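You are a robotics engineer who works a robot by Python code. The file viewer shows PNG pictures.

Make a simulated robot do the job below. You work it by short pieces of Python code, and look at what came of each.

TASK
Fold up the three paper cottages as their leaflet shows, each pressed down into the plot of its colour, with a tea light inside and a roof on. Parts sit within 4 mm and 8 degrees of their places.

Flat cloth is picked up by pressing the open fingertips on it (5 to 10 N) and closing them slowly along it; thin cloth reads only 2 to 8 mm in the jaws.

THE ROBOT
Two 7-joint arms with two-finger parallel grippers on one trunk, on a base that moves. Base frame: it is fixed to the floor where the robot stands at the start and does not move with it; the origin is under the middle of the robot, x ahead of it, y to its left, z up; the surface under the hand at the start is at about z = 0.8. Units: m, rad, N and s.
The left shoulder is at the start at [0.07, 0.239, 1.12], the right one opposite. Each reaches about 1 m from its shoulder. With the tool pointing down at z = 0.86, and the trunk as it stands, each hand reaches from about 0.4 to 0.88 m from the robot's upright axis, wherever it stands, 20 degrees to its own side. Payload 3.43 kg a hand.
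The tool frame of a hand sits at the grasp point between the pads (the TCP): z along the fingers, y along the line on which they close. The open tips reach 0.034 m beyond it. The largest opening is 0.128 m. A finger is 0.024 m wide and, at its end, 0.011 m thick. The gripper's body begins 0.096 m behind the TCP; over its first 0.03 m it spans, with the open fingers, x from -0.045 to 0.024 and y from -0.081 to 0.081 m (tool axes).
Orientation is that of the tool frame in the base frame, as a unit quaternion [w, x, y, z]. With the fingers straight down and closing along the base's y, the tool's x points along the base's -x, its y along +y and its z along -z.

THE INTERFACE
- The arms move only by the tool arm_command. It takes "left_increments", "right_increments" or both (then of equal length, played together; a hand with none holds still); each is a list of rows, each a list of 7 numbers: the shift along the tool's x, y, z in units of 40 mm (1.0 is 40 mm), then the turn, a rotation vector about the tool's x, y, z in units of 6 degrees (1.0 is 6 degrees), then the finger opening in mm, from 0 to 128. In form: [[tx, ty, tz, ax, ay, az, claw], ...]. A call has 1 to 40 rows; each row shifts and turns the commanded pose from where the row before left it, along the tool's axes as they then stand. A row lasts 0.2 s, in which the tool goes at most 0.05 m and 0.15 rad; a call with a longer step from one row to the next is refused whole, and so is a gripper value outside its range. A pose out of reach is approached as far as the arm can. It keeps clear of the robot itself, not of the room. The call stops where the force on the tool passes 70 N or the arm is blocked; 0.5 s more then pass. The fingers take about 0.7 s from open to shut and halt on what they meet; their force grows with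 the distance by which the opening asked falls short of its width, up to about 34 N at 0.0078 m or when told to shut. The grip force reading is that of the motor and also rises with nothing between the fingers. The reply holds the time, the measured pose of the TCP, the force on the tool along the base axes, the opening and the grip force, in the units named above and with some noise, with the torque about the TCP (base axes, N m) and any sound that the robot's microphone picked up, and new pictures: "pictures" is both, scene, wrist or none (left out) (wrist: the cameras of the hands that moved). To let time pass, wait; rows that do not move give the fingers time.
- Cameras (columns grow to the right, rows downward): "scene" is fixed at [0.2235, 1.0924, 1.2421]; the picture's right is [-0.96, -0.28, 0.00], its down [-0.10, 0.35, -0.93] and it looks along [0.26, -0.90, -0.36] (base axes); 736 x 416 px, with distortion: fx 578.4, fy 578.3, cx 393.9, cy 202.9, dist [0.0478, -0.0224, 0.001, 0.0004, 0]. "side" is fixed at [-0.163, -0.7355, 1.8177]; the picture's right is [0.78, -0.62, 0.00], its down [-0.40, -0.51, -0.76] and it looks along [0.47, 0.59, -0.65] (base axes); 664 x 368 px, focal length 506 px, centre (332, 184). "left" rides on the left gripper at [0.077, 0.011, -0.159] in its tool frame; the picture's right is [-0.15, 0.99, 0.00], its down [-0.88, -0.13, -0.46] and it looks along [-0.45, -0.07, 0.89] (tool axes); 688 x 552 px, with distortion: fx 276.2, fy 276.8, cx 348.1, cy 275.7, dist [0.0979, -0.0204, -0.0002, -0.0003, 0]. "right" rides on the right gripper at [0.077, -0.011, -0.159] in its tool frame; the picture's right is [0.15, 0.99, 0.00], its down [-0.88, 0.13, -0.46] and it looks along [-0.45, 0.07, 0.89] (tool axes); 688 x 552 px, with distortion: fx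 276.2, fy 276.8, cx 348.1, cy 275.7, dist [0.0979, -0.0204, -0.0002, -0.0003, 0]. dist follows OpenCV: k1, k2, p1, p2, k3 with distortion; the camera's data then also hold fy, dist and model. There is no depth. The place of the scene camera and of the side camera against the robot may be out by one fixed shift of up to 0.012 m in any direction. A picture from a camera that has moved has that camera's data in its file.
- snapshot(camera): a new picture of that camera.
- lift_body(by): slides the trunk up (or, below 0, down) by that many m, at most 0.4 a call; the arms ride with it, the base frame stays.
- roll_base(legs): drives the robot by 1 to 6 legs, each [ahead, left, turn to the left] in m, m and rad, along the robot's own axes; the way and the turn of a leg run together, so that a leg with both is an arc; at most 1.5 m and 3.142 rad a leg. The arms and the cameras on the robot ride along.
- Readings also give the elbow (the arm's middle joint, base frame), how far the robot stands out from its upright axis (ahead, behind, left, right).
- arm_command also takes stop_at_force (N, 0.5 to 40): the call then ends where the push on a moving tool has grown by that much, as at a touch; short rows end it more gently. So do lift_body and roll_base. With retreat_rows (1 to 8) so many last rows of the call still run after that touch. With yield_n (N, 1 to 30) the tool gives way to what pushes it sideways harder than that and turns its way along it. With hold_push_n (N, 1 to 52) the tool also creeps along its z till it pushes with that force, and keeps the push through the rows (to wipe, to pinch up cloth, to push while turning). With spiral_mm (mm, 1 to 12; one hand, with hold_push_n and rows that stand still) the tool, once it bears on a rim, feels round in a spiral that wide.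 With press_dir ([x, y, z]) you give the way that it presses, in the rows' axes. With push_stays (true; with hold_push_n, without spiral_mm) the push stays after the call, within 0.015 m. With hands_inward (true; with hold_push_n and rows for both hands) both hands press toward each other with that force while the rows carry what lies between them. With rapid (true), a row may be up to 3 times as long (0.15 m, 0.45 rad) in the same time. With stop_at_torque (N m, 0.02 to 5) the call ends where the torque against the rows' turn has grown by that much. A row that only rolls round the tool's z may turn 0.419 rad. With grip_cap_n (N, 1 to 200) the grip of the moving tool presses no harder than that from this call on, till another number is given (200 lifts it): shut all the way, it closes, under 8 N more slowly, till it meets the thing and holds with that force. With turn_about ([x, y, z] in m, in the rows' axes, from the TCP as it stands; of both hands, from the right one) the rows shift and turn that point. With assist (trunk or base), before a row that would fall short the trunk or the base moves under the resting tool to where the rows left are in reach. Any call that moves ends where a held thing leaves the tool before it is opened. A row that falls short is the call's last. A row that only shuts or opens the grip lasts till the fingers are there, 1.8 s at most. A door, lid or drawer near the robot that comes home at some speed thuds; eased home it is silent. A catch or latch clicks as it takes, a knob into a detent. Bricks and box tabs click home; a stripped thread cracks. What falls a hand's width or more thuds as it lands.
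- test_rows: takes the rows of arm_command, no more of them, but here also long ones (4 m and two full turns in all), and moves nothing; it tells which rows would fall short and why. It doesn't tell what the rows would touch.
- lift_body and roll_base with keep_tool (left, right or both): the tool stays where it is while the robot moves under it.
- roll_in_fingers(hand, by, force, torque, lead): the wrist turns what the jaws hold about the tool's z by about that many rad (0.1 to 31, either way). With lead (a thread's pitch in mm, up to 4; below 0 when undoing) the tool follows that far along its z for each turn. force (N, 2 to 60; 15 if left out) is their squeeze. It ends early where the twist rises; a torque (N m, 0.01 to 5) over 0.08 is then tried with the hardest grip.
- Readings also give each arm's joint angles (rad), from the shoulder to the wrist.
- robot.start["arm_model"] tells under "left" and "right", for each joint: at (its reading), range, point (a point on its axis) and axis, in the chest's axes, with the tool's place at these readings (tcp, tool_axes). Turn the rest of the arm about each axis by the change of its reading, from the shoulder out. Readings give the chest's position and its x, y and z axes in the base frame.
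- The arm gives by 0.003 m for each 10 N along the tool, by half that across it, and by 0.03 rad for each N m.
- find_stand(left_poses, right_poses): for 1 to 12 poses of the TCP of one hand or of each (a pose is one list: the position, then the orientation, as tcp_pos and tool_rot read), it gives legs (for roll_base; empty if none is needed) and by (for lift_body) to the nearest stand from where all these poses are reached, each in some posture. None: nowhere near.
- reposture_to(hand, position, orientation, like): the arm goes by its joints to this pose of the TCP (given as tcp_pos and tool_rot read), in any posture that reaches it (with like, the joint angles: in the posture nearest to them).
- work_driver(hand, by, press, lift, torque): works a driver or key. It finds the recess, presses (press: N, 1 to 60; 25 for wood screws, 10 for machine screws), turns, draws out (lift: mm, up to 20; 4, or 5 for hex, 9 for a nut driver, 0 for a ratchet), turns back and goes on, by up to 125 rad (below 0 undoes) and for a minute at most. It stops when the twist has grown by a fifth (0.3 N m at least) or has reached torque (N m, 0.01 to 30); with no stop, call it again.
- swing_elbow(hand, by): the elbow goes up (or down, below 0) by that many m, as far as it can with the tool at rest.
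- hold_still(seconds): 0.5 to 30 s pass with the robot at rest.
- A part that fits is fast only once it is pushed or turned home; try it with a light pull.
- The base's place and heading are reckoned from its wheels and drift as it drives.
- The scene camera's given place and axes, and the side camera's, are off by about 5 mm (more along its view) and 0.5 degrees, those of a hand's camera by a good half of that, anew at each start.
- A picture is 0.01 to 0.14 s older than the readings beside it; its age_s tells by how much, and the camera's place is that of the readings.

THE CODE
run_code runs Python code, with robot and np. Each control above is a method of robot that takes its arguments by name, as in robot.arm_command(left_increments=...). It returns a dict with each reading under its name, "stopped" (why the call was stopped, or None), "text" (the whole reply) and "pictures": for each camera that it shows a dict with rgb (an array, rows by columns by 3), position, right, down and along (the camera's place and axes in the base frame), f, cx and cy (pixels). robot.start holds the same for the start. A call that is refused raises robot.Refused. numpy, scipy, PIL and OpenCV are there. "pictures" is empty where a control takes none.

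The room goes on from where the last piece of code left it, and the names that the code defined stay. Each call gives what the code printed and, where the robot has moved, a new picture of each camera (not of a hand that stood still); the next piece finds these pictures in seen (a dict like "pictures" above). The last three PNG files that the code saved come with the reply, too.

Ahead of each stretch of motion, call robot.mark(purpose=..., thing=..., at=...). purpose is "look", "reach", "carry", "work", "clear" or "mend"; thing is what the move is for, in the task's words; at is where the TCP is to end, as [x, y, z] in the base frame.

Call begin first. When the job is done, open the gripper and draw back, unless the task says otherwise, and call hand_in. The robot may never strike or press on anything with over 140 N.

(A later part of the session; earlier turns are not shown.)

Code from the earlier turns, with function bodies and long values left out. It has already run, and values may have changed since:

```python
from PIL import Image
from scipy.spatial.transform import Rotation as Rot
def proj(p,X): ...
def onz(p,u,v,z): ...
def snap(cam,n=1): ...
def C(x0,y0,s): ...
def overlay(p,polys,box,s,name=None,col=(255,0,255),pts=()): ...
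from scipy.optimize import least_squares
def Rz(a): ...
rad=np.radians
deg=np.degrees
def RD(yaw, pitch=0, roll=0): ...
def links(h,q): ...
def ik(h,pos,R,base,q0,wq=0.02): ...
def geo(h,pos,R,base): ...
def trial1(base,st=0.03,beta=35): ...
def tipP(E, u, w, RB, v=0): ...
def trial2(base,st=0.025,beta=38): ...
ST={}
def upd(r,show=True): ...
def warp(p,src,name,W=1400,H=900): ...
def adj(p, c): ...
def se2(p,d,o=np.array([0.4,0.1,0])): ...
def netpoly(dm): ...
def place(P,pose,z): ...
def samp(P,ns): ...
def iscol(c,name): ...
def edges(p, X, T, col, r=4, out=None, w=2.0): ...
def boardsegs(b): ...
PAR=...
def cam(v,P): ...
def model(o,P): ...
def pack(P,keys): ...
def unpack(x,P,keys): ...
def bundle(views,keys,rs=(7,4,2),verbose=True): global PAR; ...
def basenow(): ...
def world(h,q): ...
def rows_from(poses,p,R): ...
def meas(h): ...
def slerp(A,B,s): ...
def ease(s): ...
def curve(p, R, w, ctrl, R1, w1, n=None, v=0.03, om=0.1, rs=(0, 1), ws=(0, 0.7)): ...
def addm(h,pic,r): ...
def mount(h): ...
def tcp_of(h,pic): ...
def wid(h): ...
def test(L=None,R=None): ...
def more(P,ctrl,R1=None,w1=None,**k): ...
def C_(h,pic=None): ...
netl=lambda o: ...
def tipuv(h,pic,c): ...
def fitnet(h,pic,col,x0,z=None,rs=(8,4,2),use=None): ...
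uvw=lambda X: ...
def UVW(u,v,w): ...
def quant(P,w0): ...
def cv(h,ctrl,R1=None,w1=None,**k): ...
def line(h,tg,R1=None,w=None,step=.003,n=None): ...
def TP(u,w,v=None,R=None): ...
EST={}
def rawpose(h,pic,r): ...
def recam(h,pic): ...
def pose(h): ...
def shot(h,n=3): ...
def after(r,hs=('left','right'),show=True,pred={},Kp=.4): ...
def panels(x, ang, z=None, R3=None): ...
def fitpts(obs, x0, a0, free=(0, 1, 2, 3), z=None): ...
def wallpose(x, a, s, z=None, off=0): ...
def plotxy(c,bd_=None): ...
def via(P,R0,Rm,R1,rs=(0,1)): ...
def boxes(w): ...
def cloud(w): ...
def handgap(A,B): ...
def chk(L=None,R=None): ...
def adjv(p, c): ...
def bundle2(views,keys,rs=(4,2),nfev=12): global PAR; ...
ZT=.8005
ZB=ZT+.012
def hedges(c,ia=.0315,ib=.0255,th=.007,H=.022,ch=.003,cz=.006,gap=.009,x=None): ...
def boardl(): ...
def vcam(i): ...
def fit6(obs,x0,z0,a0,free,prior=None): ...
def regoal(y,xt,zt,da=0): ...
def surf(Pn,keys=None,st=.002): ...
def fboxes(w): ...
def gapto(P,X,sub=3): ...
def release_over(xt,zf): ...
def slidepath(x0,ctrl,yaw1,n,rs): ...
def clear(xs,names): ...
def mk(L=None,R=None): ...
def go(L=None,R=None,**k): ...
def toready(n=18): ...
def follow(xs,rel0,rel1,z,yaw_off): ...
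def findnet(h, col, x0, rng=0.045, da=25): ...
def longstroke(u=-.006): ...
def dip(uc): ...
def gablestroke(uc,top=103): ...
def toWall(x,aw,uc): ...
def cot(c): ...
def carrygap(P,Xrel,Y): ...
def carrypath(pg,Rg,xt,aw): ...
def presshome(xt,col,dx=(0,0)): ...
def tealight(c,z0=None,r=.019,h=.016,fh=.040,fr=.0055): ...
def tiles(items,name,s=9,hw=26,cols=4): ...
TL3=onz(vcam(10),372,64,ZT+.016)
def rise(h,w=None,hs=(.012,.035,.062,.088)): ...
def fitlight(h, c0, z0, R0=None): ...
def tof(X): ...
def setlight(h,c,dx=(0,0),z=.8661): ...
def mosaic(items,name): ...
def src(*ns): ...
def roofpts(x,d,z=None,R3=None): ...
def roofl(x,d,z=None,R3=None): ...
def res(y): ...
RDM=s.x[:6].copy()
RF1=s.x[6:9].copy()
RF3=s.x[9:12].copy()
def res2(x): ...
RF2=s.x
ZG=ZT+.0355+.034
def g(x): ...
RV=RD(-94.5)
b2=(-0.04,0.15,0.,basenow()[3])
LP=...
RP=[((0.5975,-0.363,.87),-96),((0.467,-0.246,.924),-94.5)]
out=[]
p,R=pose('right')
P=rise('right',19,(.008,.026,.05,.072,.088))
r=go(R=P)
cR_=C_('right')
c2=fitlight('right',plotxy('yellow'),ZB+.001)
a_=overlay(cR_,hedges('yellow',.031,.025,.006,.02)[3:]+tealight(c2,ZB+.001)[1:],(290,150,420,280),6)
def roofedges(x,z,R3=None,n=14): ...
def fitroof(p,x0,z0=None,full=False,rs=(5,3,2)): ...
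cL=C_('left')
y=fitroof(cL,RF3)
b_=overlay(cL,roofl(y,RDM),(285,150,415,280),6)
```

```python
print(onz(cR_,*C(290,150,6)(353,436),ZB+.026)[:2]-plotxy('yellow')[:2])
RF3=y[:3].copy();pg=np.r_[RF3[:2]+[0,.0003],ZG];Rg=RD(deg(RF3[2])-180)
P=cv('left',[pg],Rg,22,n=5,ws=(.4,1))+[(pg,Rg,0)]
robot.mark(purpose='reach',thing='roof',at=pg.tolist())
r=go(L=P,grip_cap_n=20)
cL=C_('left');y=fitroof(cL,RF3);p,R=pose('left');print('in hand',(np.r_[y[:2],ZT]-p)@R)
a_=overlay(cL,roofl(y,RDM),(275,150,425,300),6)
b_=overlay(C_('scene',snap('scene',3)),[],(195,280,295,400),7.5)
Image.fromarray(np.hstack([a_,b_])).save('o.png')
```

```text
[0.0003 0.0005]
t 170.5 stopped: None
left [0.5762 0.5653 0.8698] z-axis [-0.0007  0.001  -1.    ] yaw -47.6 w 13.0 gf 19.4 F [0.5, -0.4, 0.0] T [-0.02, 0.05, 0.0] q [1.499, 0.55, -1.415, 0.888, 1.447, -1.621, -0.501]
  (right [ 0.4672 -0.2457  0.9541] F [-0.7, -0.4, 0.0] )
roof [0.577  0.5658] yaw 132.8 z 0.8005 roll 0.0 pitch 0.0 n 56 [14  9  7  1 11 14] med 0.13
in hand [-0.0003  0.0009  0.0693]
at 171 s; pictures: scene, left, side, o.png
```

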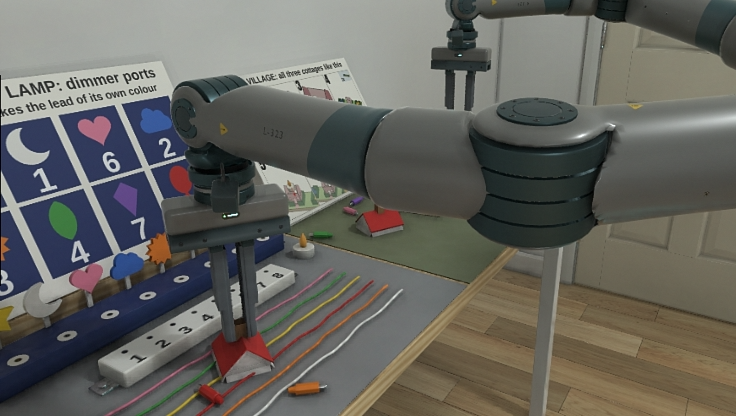

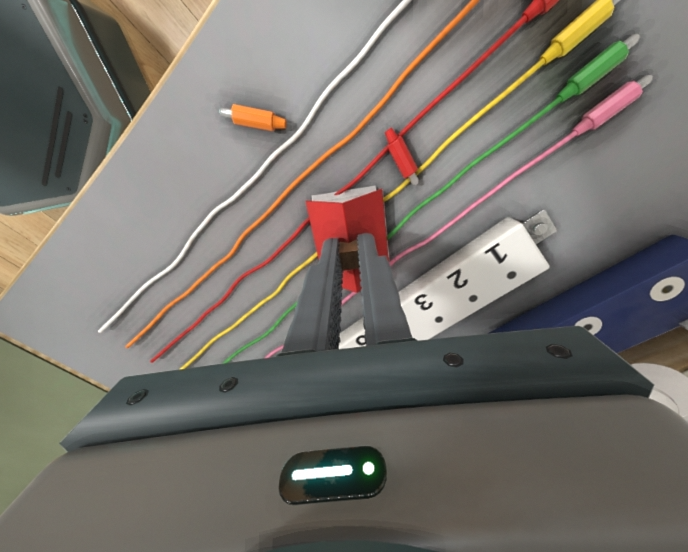

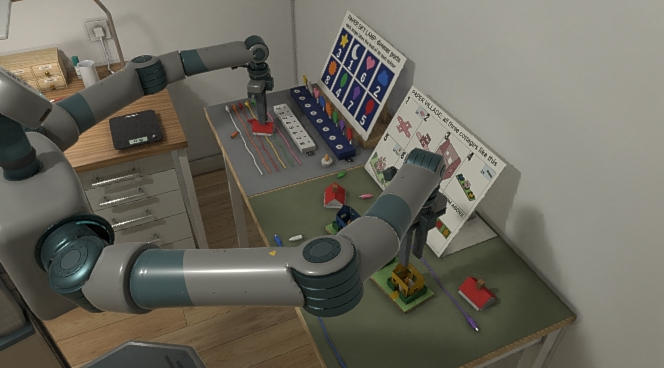

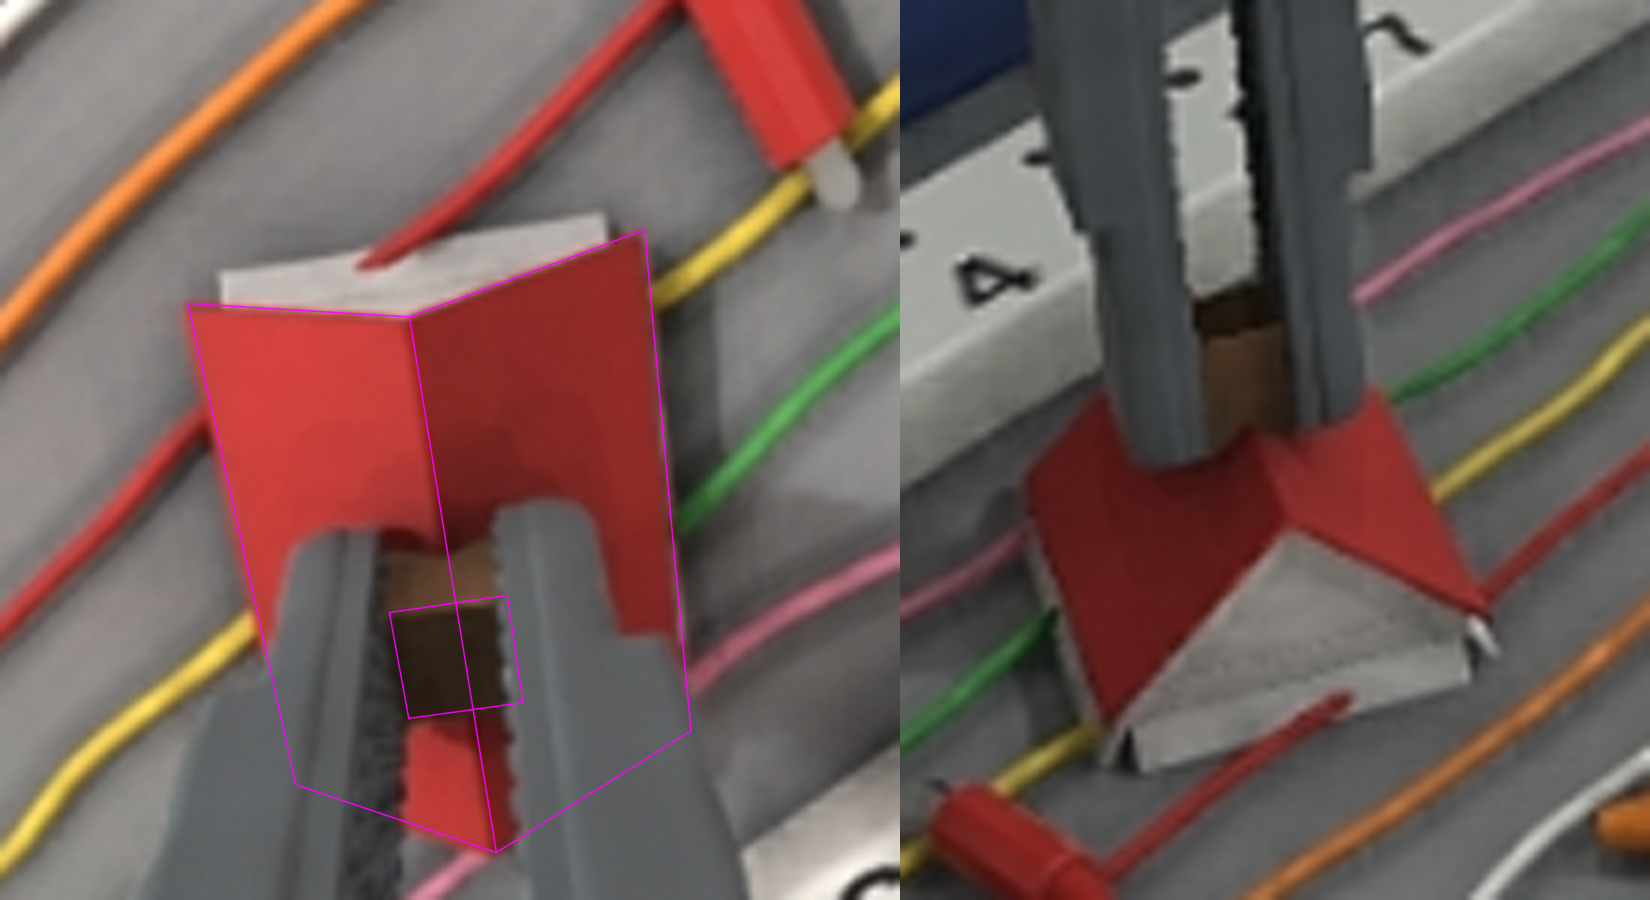

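```python
b=basenow();DV=np.array([-0.06-b[0],0.04-b[1]])
pre=np.r_[plotxy('blue')[:2]-DV+[-.004,.004],.975]
p,R=pose('left')
P=curve(p,R,0,[p+[0,0,.09],p+[-.06,-.10,.125],pre],RV,0,n=17,rs=(.12,1))
chk(P,None)
robot.mark(purpose='carry',thing='roof',at=np.r_[plotxy('blue')[:2],.924].tolist())
r=go(L=P)
cL=C_('left');p,R=pose('left');y=fitroof(cL,np.r_[p[:2],rad(-94.5)],p[2]-.0693);print('in hand',(np.r_[y[:2],y[3]]-p)@R)
PRE={'pD':C_('side',snap('side',6)),'pS':C_('scene',snap('scene',6)),'L':cL,'R':C_('right'),'pl':pose('left'),'pr':pose('right'),'b':basenow()}
overlay(cL,roofl(y,RDM,y[3]),(275,150,425,300),6,'o.png');
```

```text
n 17 hand gap mm [643, 637, 623, 603, 578, 548, 514, 481, 449, 419, 392, 367, 339, 312, 290, 274, 263]
left max step 0.040 turn 0.072 lowest 0.049
test: every row is in reach
t 174.5 stopped: None
left [0.3354 0.1653 0.9755] z-axis [-0.0012 -0.0009 -1.    ] yaw -94.4 w 13.0 gf 19.8 F [0.8, -0.2, 0.1] T [0.01, 0.0, -0.02] q [1.663, 0.195, -1.424, 1.714, 1.682, -1.716, -0.115]
  (right [ 0.4671 -0.2458  0.9541] F [0.8, -0.7, 0.1] )
roof [0.3355 0.165 ] yaw -94.3 z 0.9062 roll 0.0 pitch 0.0 n 57 [ 2 11 14 14 10  6] med 0.12
in hand [-0.0002  0.0001  0.0693]
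at 175 s; pictures: scene, left, side, o.png
```

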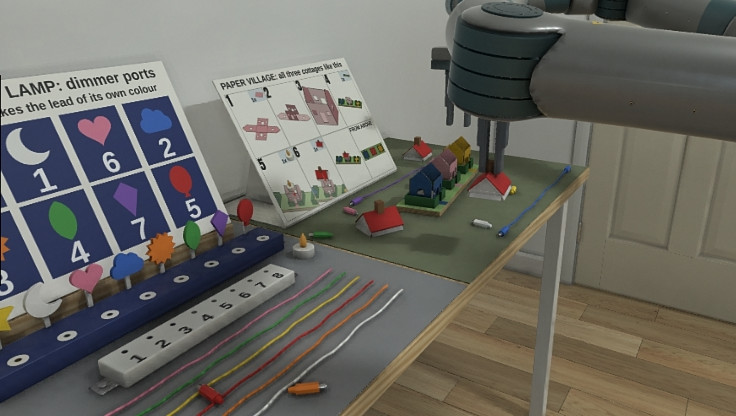

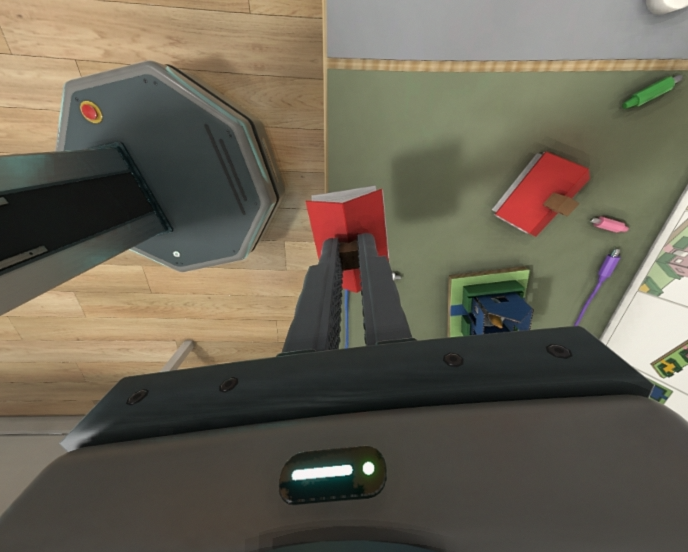

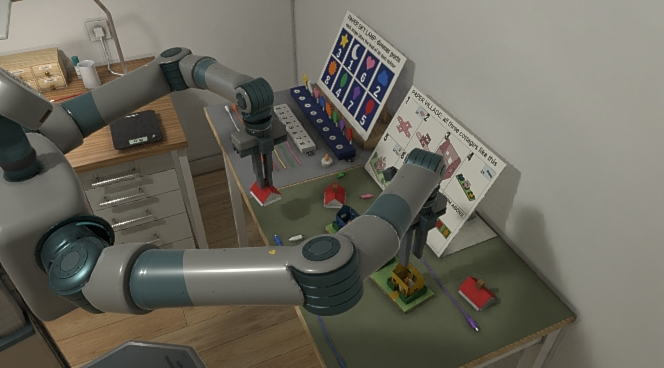

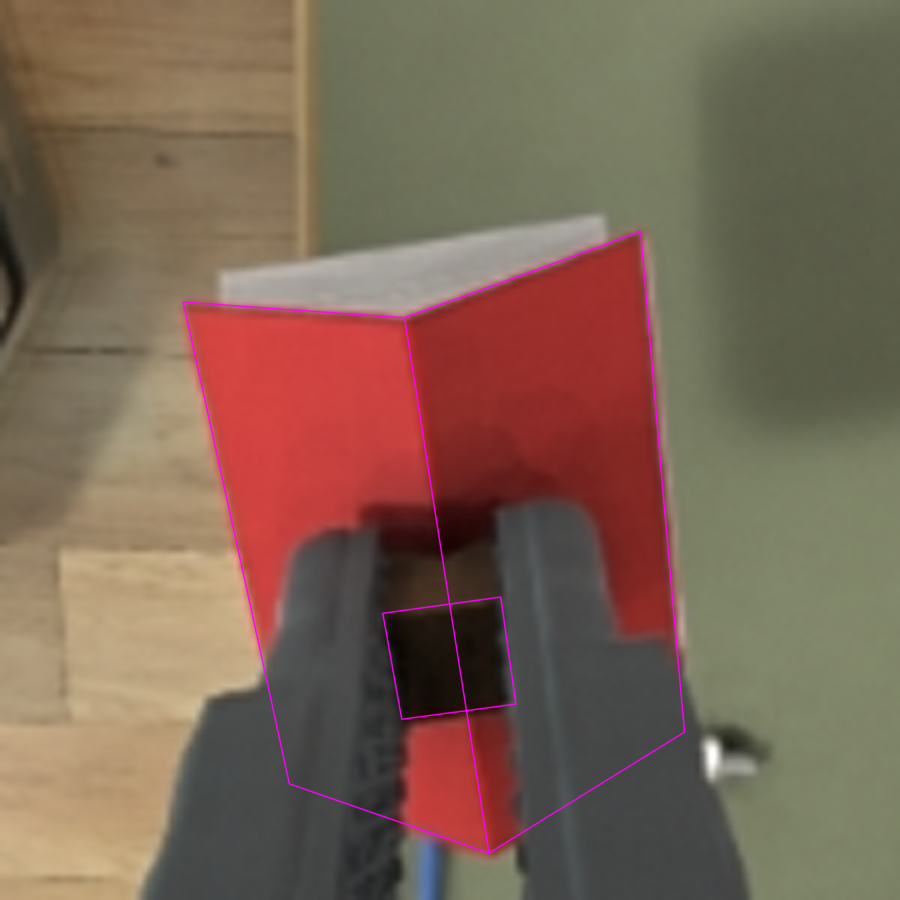

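```python
b=basenow();d_=Rz(-b[2])@np.r_[DV,0]
r=robot.roll_base(legs=[[float(d_[0]),float(d_[1]),0.]])
r=after(r,('left','right'));print(basenow())
for h in('left','right'):
    acc=[]
    for i in range(5):
        rr=robot.snapshot(camera=h);acc.append(tcp_of(h,rr['pictures'][h]))
    EST[h]=(np.mean([a[0] for a in acc]+[EST[h][0]],0),Rot.from_matrix([a[1] for a in acc]+[EST[h][1]]).mean().as_matrix());shot(h,4);print(h,EST[h][0],np.std([a[0] for a in acc],0))
cL=C_('left');cR_=C_('right');pD=C_('side',snap('side',6));pS=C_('scene',snap('scene',6))
pol=list(panels(plotxy('blue'),[1.53]*4,ZB+.001).values())+hedges('blue',.031,.025,.006,.02)[3:]+boardl()
overlay(cL,pol,(270,130,430,290),6,'o.png')
p,R=pose('left')
a_=overlay(pD,pol+roofl(np.r_[p[:2],rad(-94.3)],RDM,p[2]-.0693),(310,165,390,255),9);b_=overlay(pS,pol+roofl(np.r_[p[:2],rad(-94.3)],RDM,p[2]-.0693),(385,130,475,220),9)
Image.fromarray(np.hstack([a_,b_])).save('d.png')
```

```text
t 176.9 stopped: None
left [0.4794 0.0029 0.9763] z-axis [-0.0004 -0.003  -1.    ] yaw -94.1 w 13.0 gf 19.3 F [0.6, -0.1, 0.3] T [0.0, -0.03, -0.02] q [1.663, 0.194, -1.424, 1.714, 1.682, -1.716, -0.113]
right [ 0.6127 -0.4066  0.9547] z-axis [ 0.0024  0.0031 -1.    ] yaw -94.5 w 29.9 gf 0.1 F [0.0, 0.1, 0.2] T [0.01, -0.01, -0.02] q [1.948, 0.892, -2.002, 1.349, -1.314, 1.491, -1.089]
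(-0.0642, 0.0408, 0.006, -0.001000000000000112)
left [0.4795 0.0026 0.9771] [0. 0. 0.]
right [ 0.6127 -0.4061  0.9549] [0. 0. 0.]
at 177 s; pictures: scene, right, left, side, o.png, d.png
```

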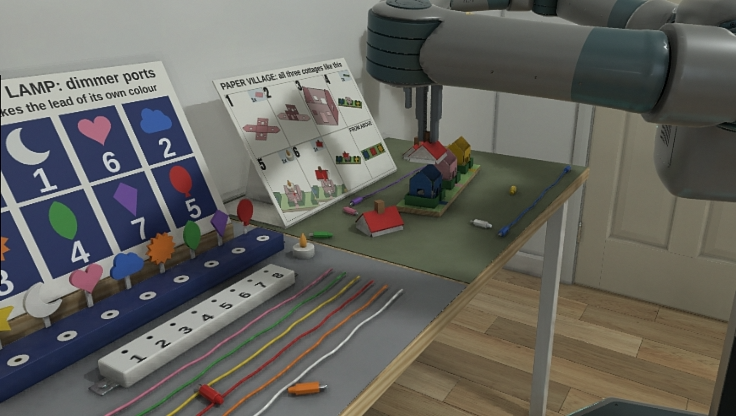

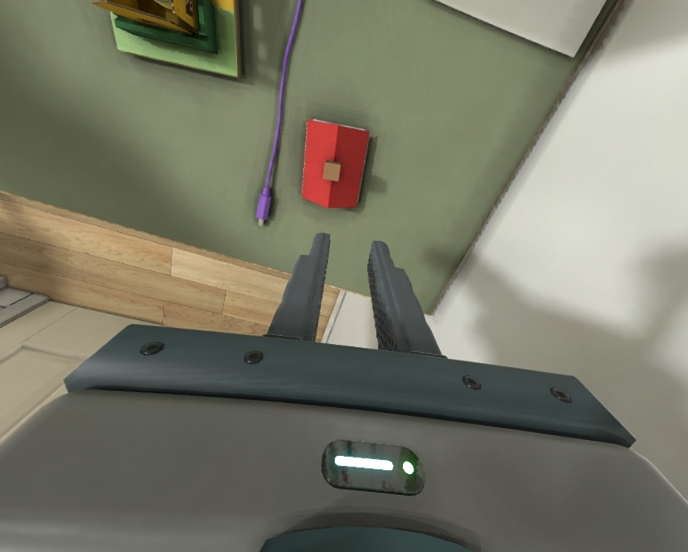

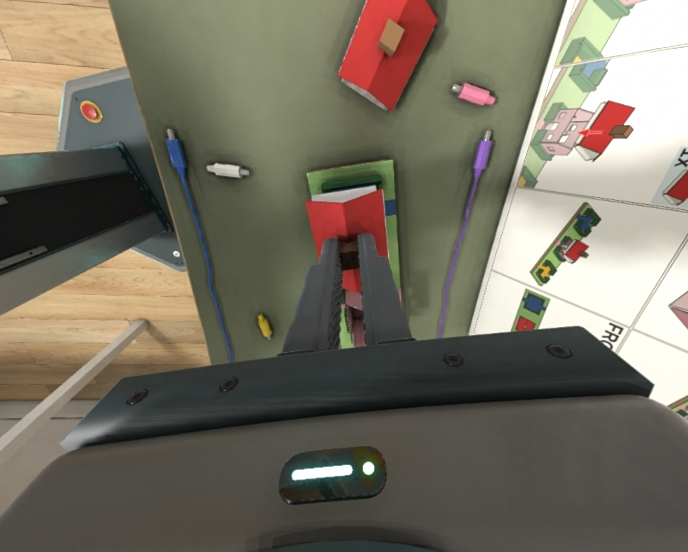

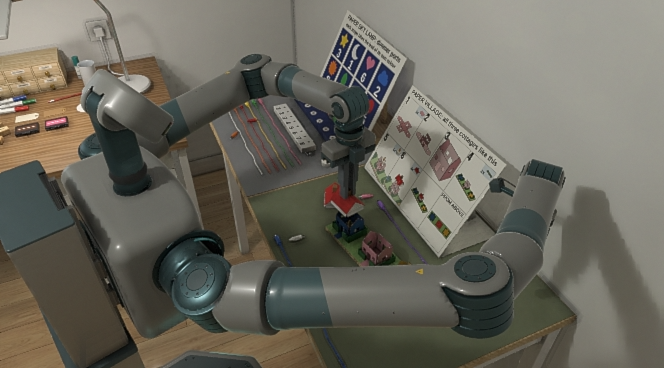

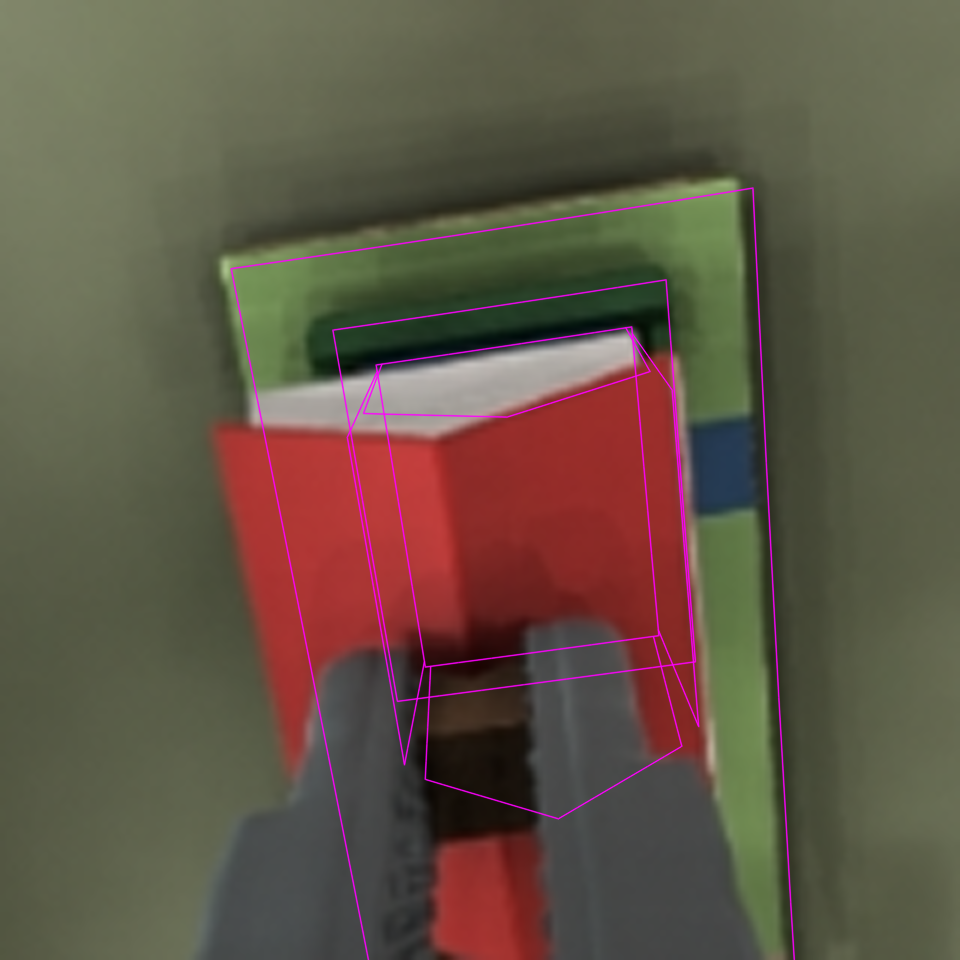

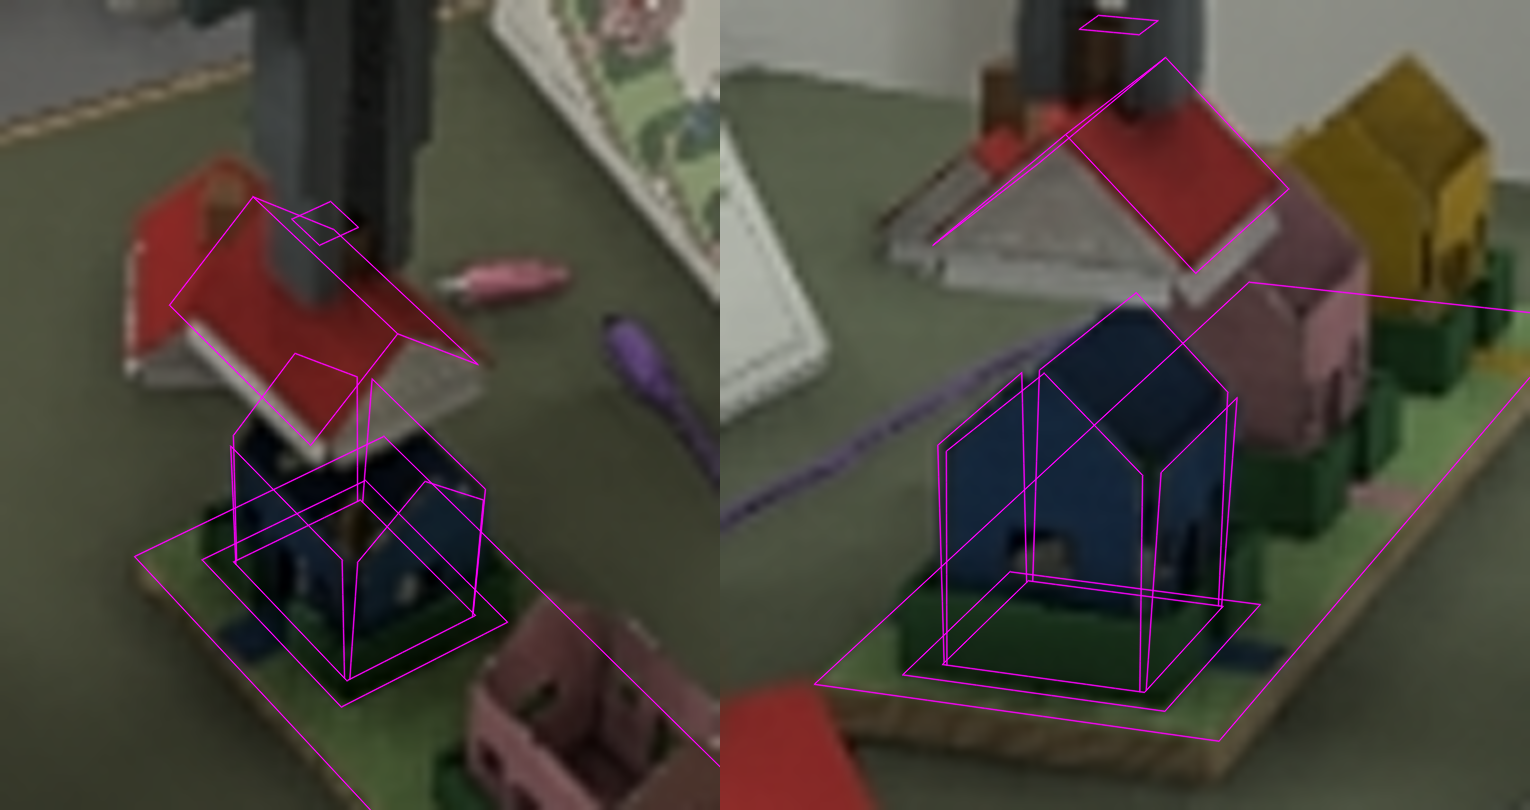

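```python
def fitboard(p,b0,rs=(6,3,2),ymin=-9,ymax=9,free=3):
    L,W=PAR['bd'][:2];cs=np.array([[L,-W],[L,W],[-L,W],[-L,-W],[L,-W]]);ns=[24,70,24,70]
    Q=np.concatenate([cs[i]+(cs[i+1]-cs[i])*np.linspace(.04,.96,ns[i])[:,None] for i in range(4)]);Tq=np.concatenate([np.tile((cs[i+1]-cs[i])/np.linalg.norm(cs[i+1]-cs[i]),(ns[i],1)) for i in range(4)])
    side=np.repeat(range(4),ns);b=np.array(b0,float)
    for r_ in rs:
        X=place(Q,b,ZB);T=np.c_[Tq,0*Tq[:,0]]@Rz(b[2]).T;idx,uv,n=edges(p,X,T,'lawn',r_)
        m=(X[idx,1]>ymin)&(X[idx,1]<ymax);idx,uv,n=idx[m],uv[m],n[m]
        s=least_squares(lambda v:np.r_[((proj(p,place(Q[idx],v,ZB))-uv)*n).sum(1),(v[2]-b0[2])/.002],b,loss='cauchy',f_scale=.5,x_scale=.001);b=s.x
    print('board',b[:2],'yaw %.2f'%deg(b[2]-np.pi),'n',np.bincount(side[idx],minlength=4),'med %.2f'%np.median(np.abs(s.fun)),[round(float(np.median(s.fun[:-1][side[idx]==k])),2) for k in range(4) if (side[idx]==k).any()]);return b,X[idx]
B0=PAR['board'].copy()
bL,XL=fitboard(cL,B0);bR,XR=fitboard(cR_,B0)
print('blue by left',plotxy('blue',bL)-plotxy('blue'),'yellow by right',plotxy('yellow',bR)-plotxy('yellow'))
b1,_=fitboard(PRE['L'],B0);b2,_=fitboard(PRE['R'],B0);print('before drive: blue by left',plotxy('blue',b1)-plotxy('blue'),'yellow by right',plotxy('yellow',b2)-plotxy('yellow'))
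yr1=fitroof(cL,RF1);yr2=fitroof(cR_,RF2+[-.002,.002,0]);yr0=fitroof(PRE['L'],RF1);print(RF1,RF2)
def bl_(b):
    L,W=PAR['bd'][:2];return [place(np.array([[L,W],[-L,W],[-L,-W],[L,-W],[L,W]]),b,ZB)]
xb_=plotxy('blue',bL)
a_=overlay(cL,bl_(bL)+hedges('blue',.031,.025,.006,.02,x=xb_)[2:],(280,140,430,320),5)
b_=overlay(cR_,bl_(bR)+hedges('blue',.031,.025,.006,.02,x=plotxy('yellow',bR))[2:]+roofl(yr2,RDM),(90,0,390,225),4)
Image.fromarray(a_).save('o.png');Image.fromarray(b_).save('d.png')
```

```text
board [ 0.4749 -0.1233] yaw -94.53 n [24 13  0 29] med 0.19 [-0.0, 0.52, 0.09]
board [ 0.4758 -0.121 ] yaw -94.57 n [ 0  2 24  7] med 0.15 [0.47, -0.01, 0.17]
blue by left [-0.0019  0.0032  0.0005] yellow by right [-0.001   0.0054 -0.0003]
board [ 0.4762 -0.127 ] yaw -94.55 n [24 14  0  6] med 0.10 [0.0, 0.05, 0.02]
board [ 0.4773 -0.1267] yaw -94.55 n [ 0 34  1 34] med 0.43 [0.54, 0.0, 0.41]
before drive: blue by left [-0.0006 -0.0006 -0.    ] yellow by right [ 0.0005 -0.0003  0.0001]
roof [0.541  0.1298] yaw 49.5 z 0.8005 roll 0.0 pitch 0.0 n 57 [ 0 10 14 14 14  5] med 0.11
roof [ 0.5942 -0.3579] yaw 83.9 z 0.8005 roll 0.0 pitch 0.0 n 84 [14 14 14 14 14 14] med 0.30
roof [0.5432 0.1262] yaw 49.3 z 0.8005 roll 0.0 pitch 0.0 n 80 [14 14 14 14 10 14] med 0.19
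[0.5428 0.1258 0.8648] [ 0.5975 -0.3632  1.4649]
at 177 s; pictures: o.png, d.png
```

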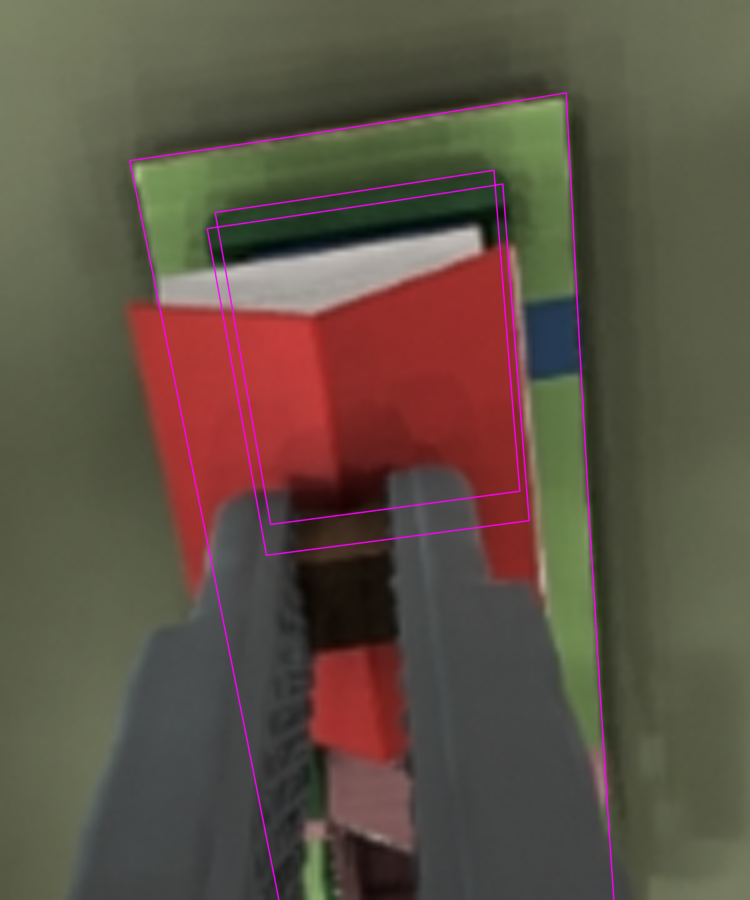

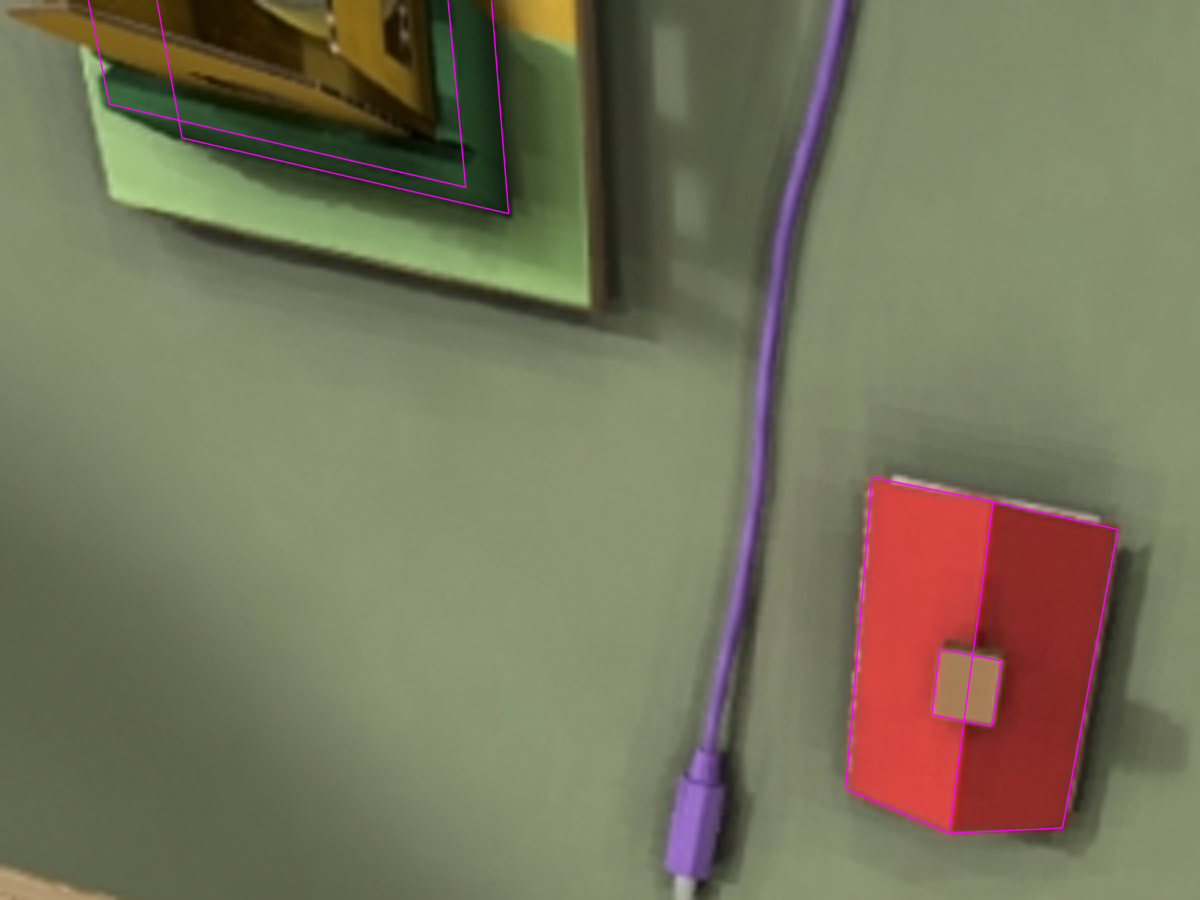

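```python
SH=np.array([-.002,.0034,0]);PAR['board']=B0+[-.002,.003,0]
def FC(n,k=5):
    p=C_(n,snap(n,k));p['position']=np.array(p['position'])+SH;return p
RF1=yr1[:3].copy();RF2=yr2[:3].copy();TL3=np.array(TL3)+SH
xt=plotxy('blue');tg=np.r_[xt[:2],.959];p,R=pose('left')
robot.mark(purpose='carry',thing='roof',at=np.r_[xt[:2],.922].tolist())
r=go(L=cv('left',[np.r_[tg[:2],.97],tg],RD(-94.55),0,n=3))
def roofcheck(h,col,zoff=.0693):
    c=C_(h);p,R=pose(h);xt=plotxy(col);y=fitroof(c,np.r_[p[:2],xt[2]],p[2]-zoff);b,_=fitboard(c,PAR['board'],rs=(4,2))
    print('roof - plot (hand camera)',y[:3]-plotxy(col,b),'plot by camera - model',plotxy(col,b)-xt)
    pol=list(panels(xt,[1.53]*4,ZB+.001).values())[:4]+roofl(np.r_[p[:2],y[2]],RDM,p[2]-zoff)
    pD,pS=FC('side'),FC('scene');X=np.r_[xt[:2],ZB+.06]
    tiles([(pD,X,pol),(pS,X,pol),(pD,X,[]),(pS,X,[])],'d.png',s=8,hw=36,cols=2)
    overlay(c,bl_(PAR['board'])+hedges(col,.031,.025,.006,.02)[2:]+roofl(y,RDM,y[3]),(270,140,430,300),5,'o.png');return y,b
y,b=roofcheck('left','blue')
```

```text
t 178.6 stopped: None
left [ 0.4846 -0.0038  0.9589] z-axis [-0.0013 -0.0003 -1.    ] yaw -94.6 w 13.0 gf 19.7 F [-0.4, -0.6, -0.8] T [0.01, -0.02, -0.02] q [1.639, 0.182, -1.44, 1.695, 1.655, -1.702, -0.133]
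  (right [ 0.6129 -0.4064  0.9546] F [-0.2, -0.6, -0.8] )
roof [ 0.4844 -0.004 ] yaw -94.6 z 0.8896 roll 0.0 pitch 0.0 n 57 [ 2 11 14 14 10  6] med 0.19
board [ 0.4749 -0.124 ] yaw -94.54 n [24  6  0 28] med 0.15 [0.01, 0.46, 0.03]
roof - plot (hand camera) [ 0.      0.0003 -0.0011] plot by camera - model [ 0.     -0.0006  0.0003]
at 179 s; pictures: scene, left, side, d.png, o.png
```

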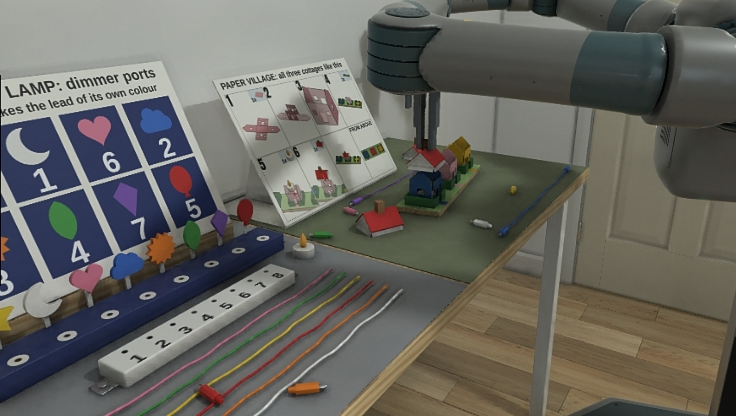

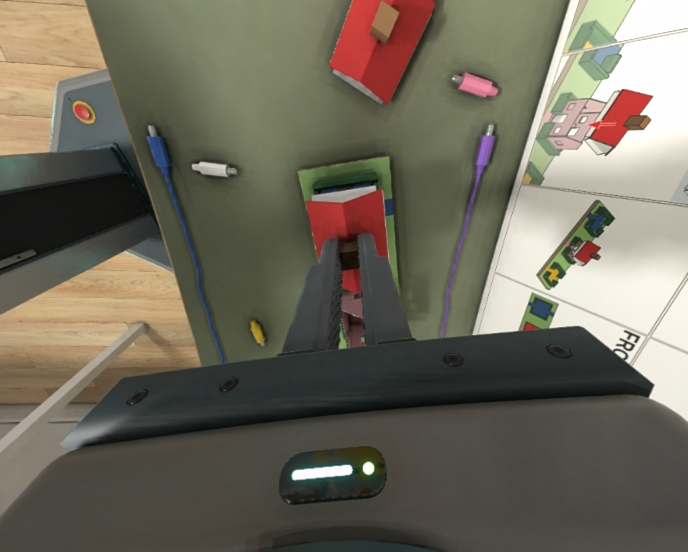

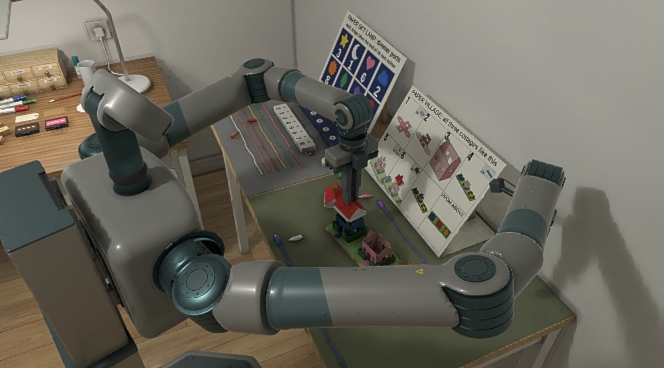

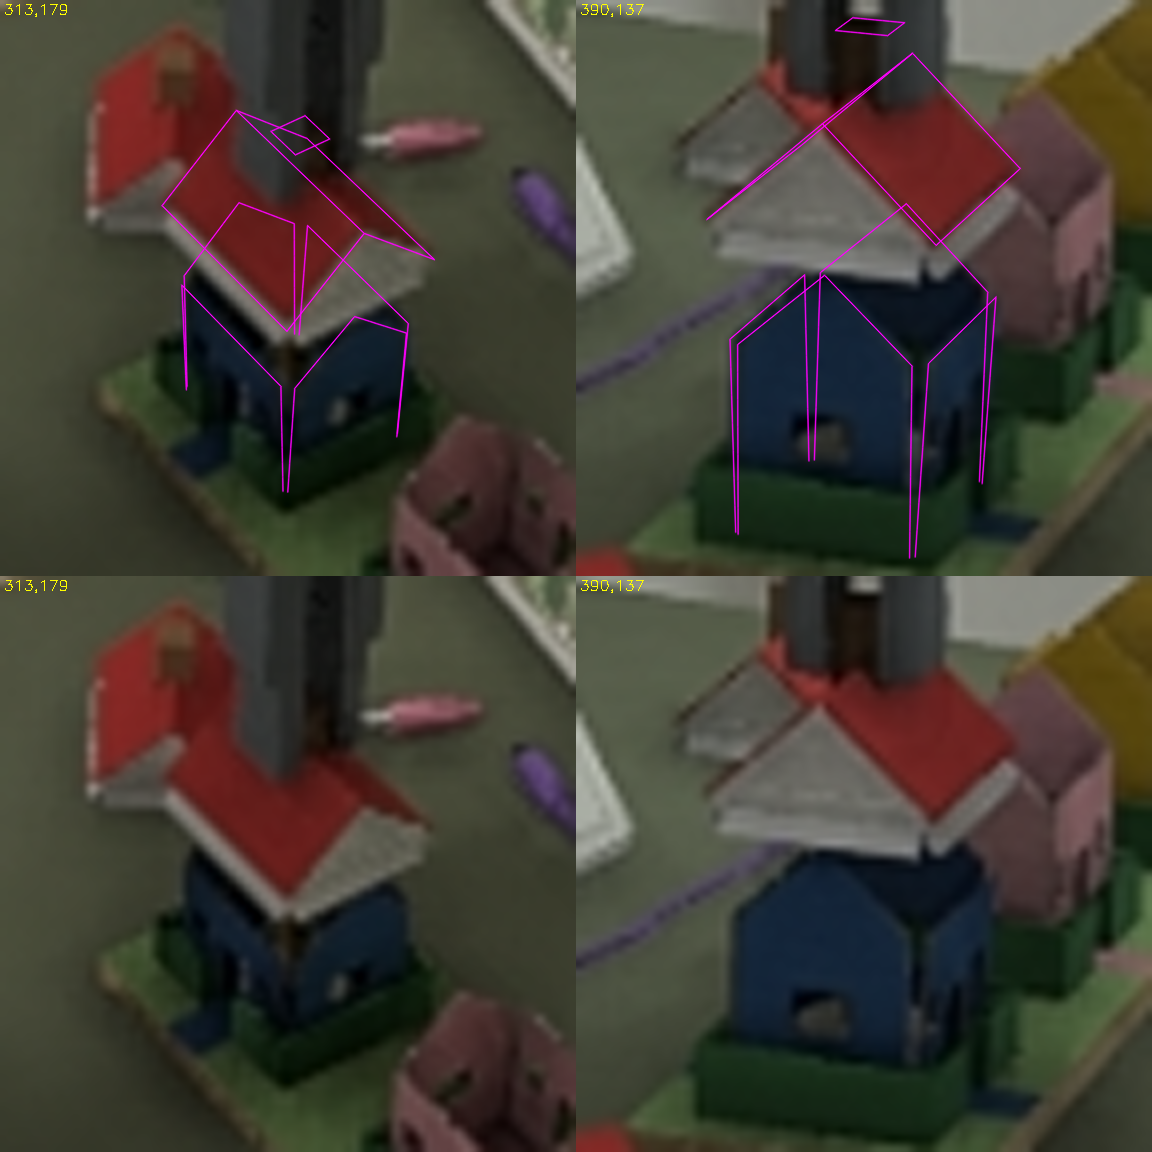

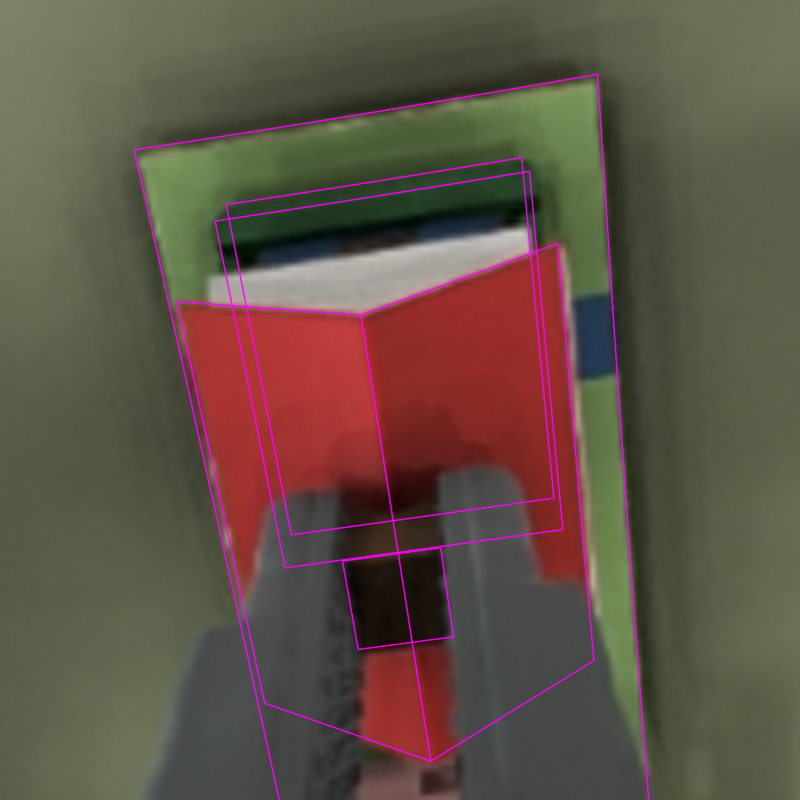

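```python
def setroof(h,col,dx=(0,0),z1=.9205):
    xt=plotxy(col);p,R=pose(h);c=xt[:2]+dx;Rt=RD(deg(xt[2]))
    zs=list(np.arange(p[2]-.004,z1+.0065,-.0045))+[z1+.005,z1+.003,z1+.0013,z1]
    P=[(np.r_[c,z],Rt,0) for z in zs]
    robot.mark(purpose='carry',thing='roof',at=np.r_[c,z1+.001].tolist())
    r=go(**{'R' if h=='right' else 'L':P},stop_at_force=5);return r
r=setroof('left','blue',(-.0002,-.0007))
y,b=roofcheck('left','blue')
```

```text
t 179.8 stopped: stopped in row 3 (left hand): the force on the tool changed by as much as was asked; the commanded pose now lies on the row's line, as far along as the tool got
left [ 0.4853 -0.0052  0.9548] z-axis [-0.0032 -0.005  -1.    ] yaw -94.6 w 13.0 gf 19.2 F [0.6, 0.6, 0.3] T [0.03, -0.02, 0.03] q [1.63, 0.18, -1.44, 1.698, 1.648, -1.696, -0.131]
  (right [ 0.6129 -0.4068  0.9542] F [-0.1, -0.8, 0.3] )
roof [ 0.4849 -0.0061] yaw -94.5 z 0.8855 roll 0.0 pitch 0.0 n 57 [ 2 11 14 14 10  6] med 0.30
board [ 0.4755 -0.1241] yaw -94.54 n [24  5  0 28] med 0.15 [-0.03, 0.49, 0.09]
roof - plot (hand camera) [-0.0001 -0.0017 -0.0001] plot by camera - model [ 0.0007 -0.0006  0.0002]
at 180 s; pictures: scene, left, side, d.png, o.png
```

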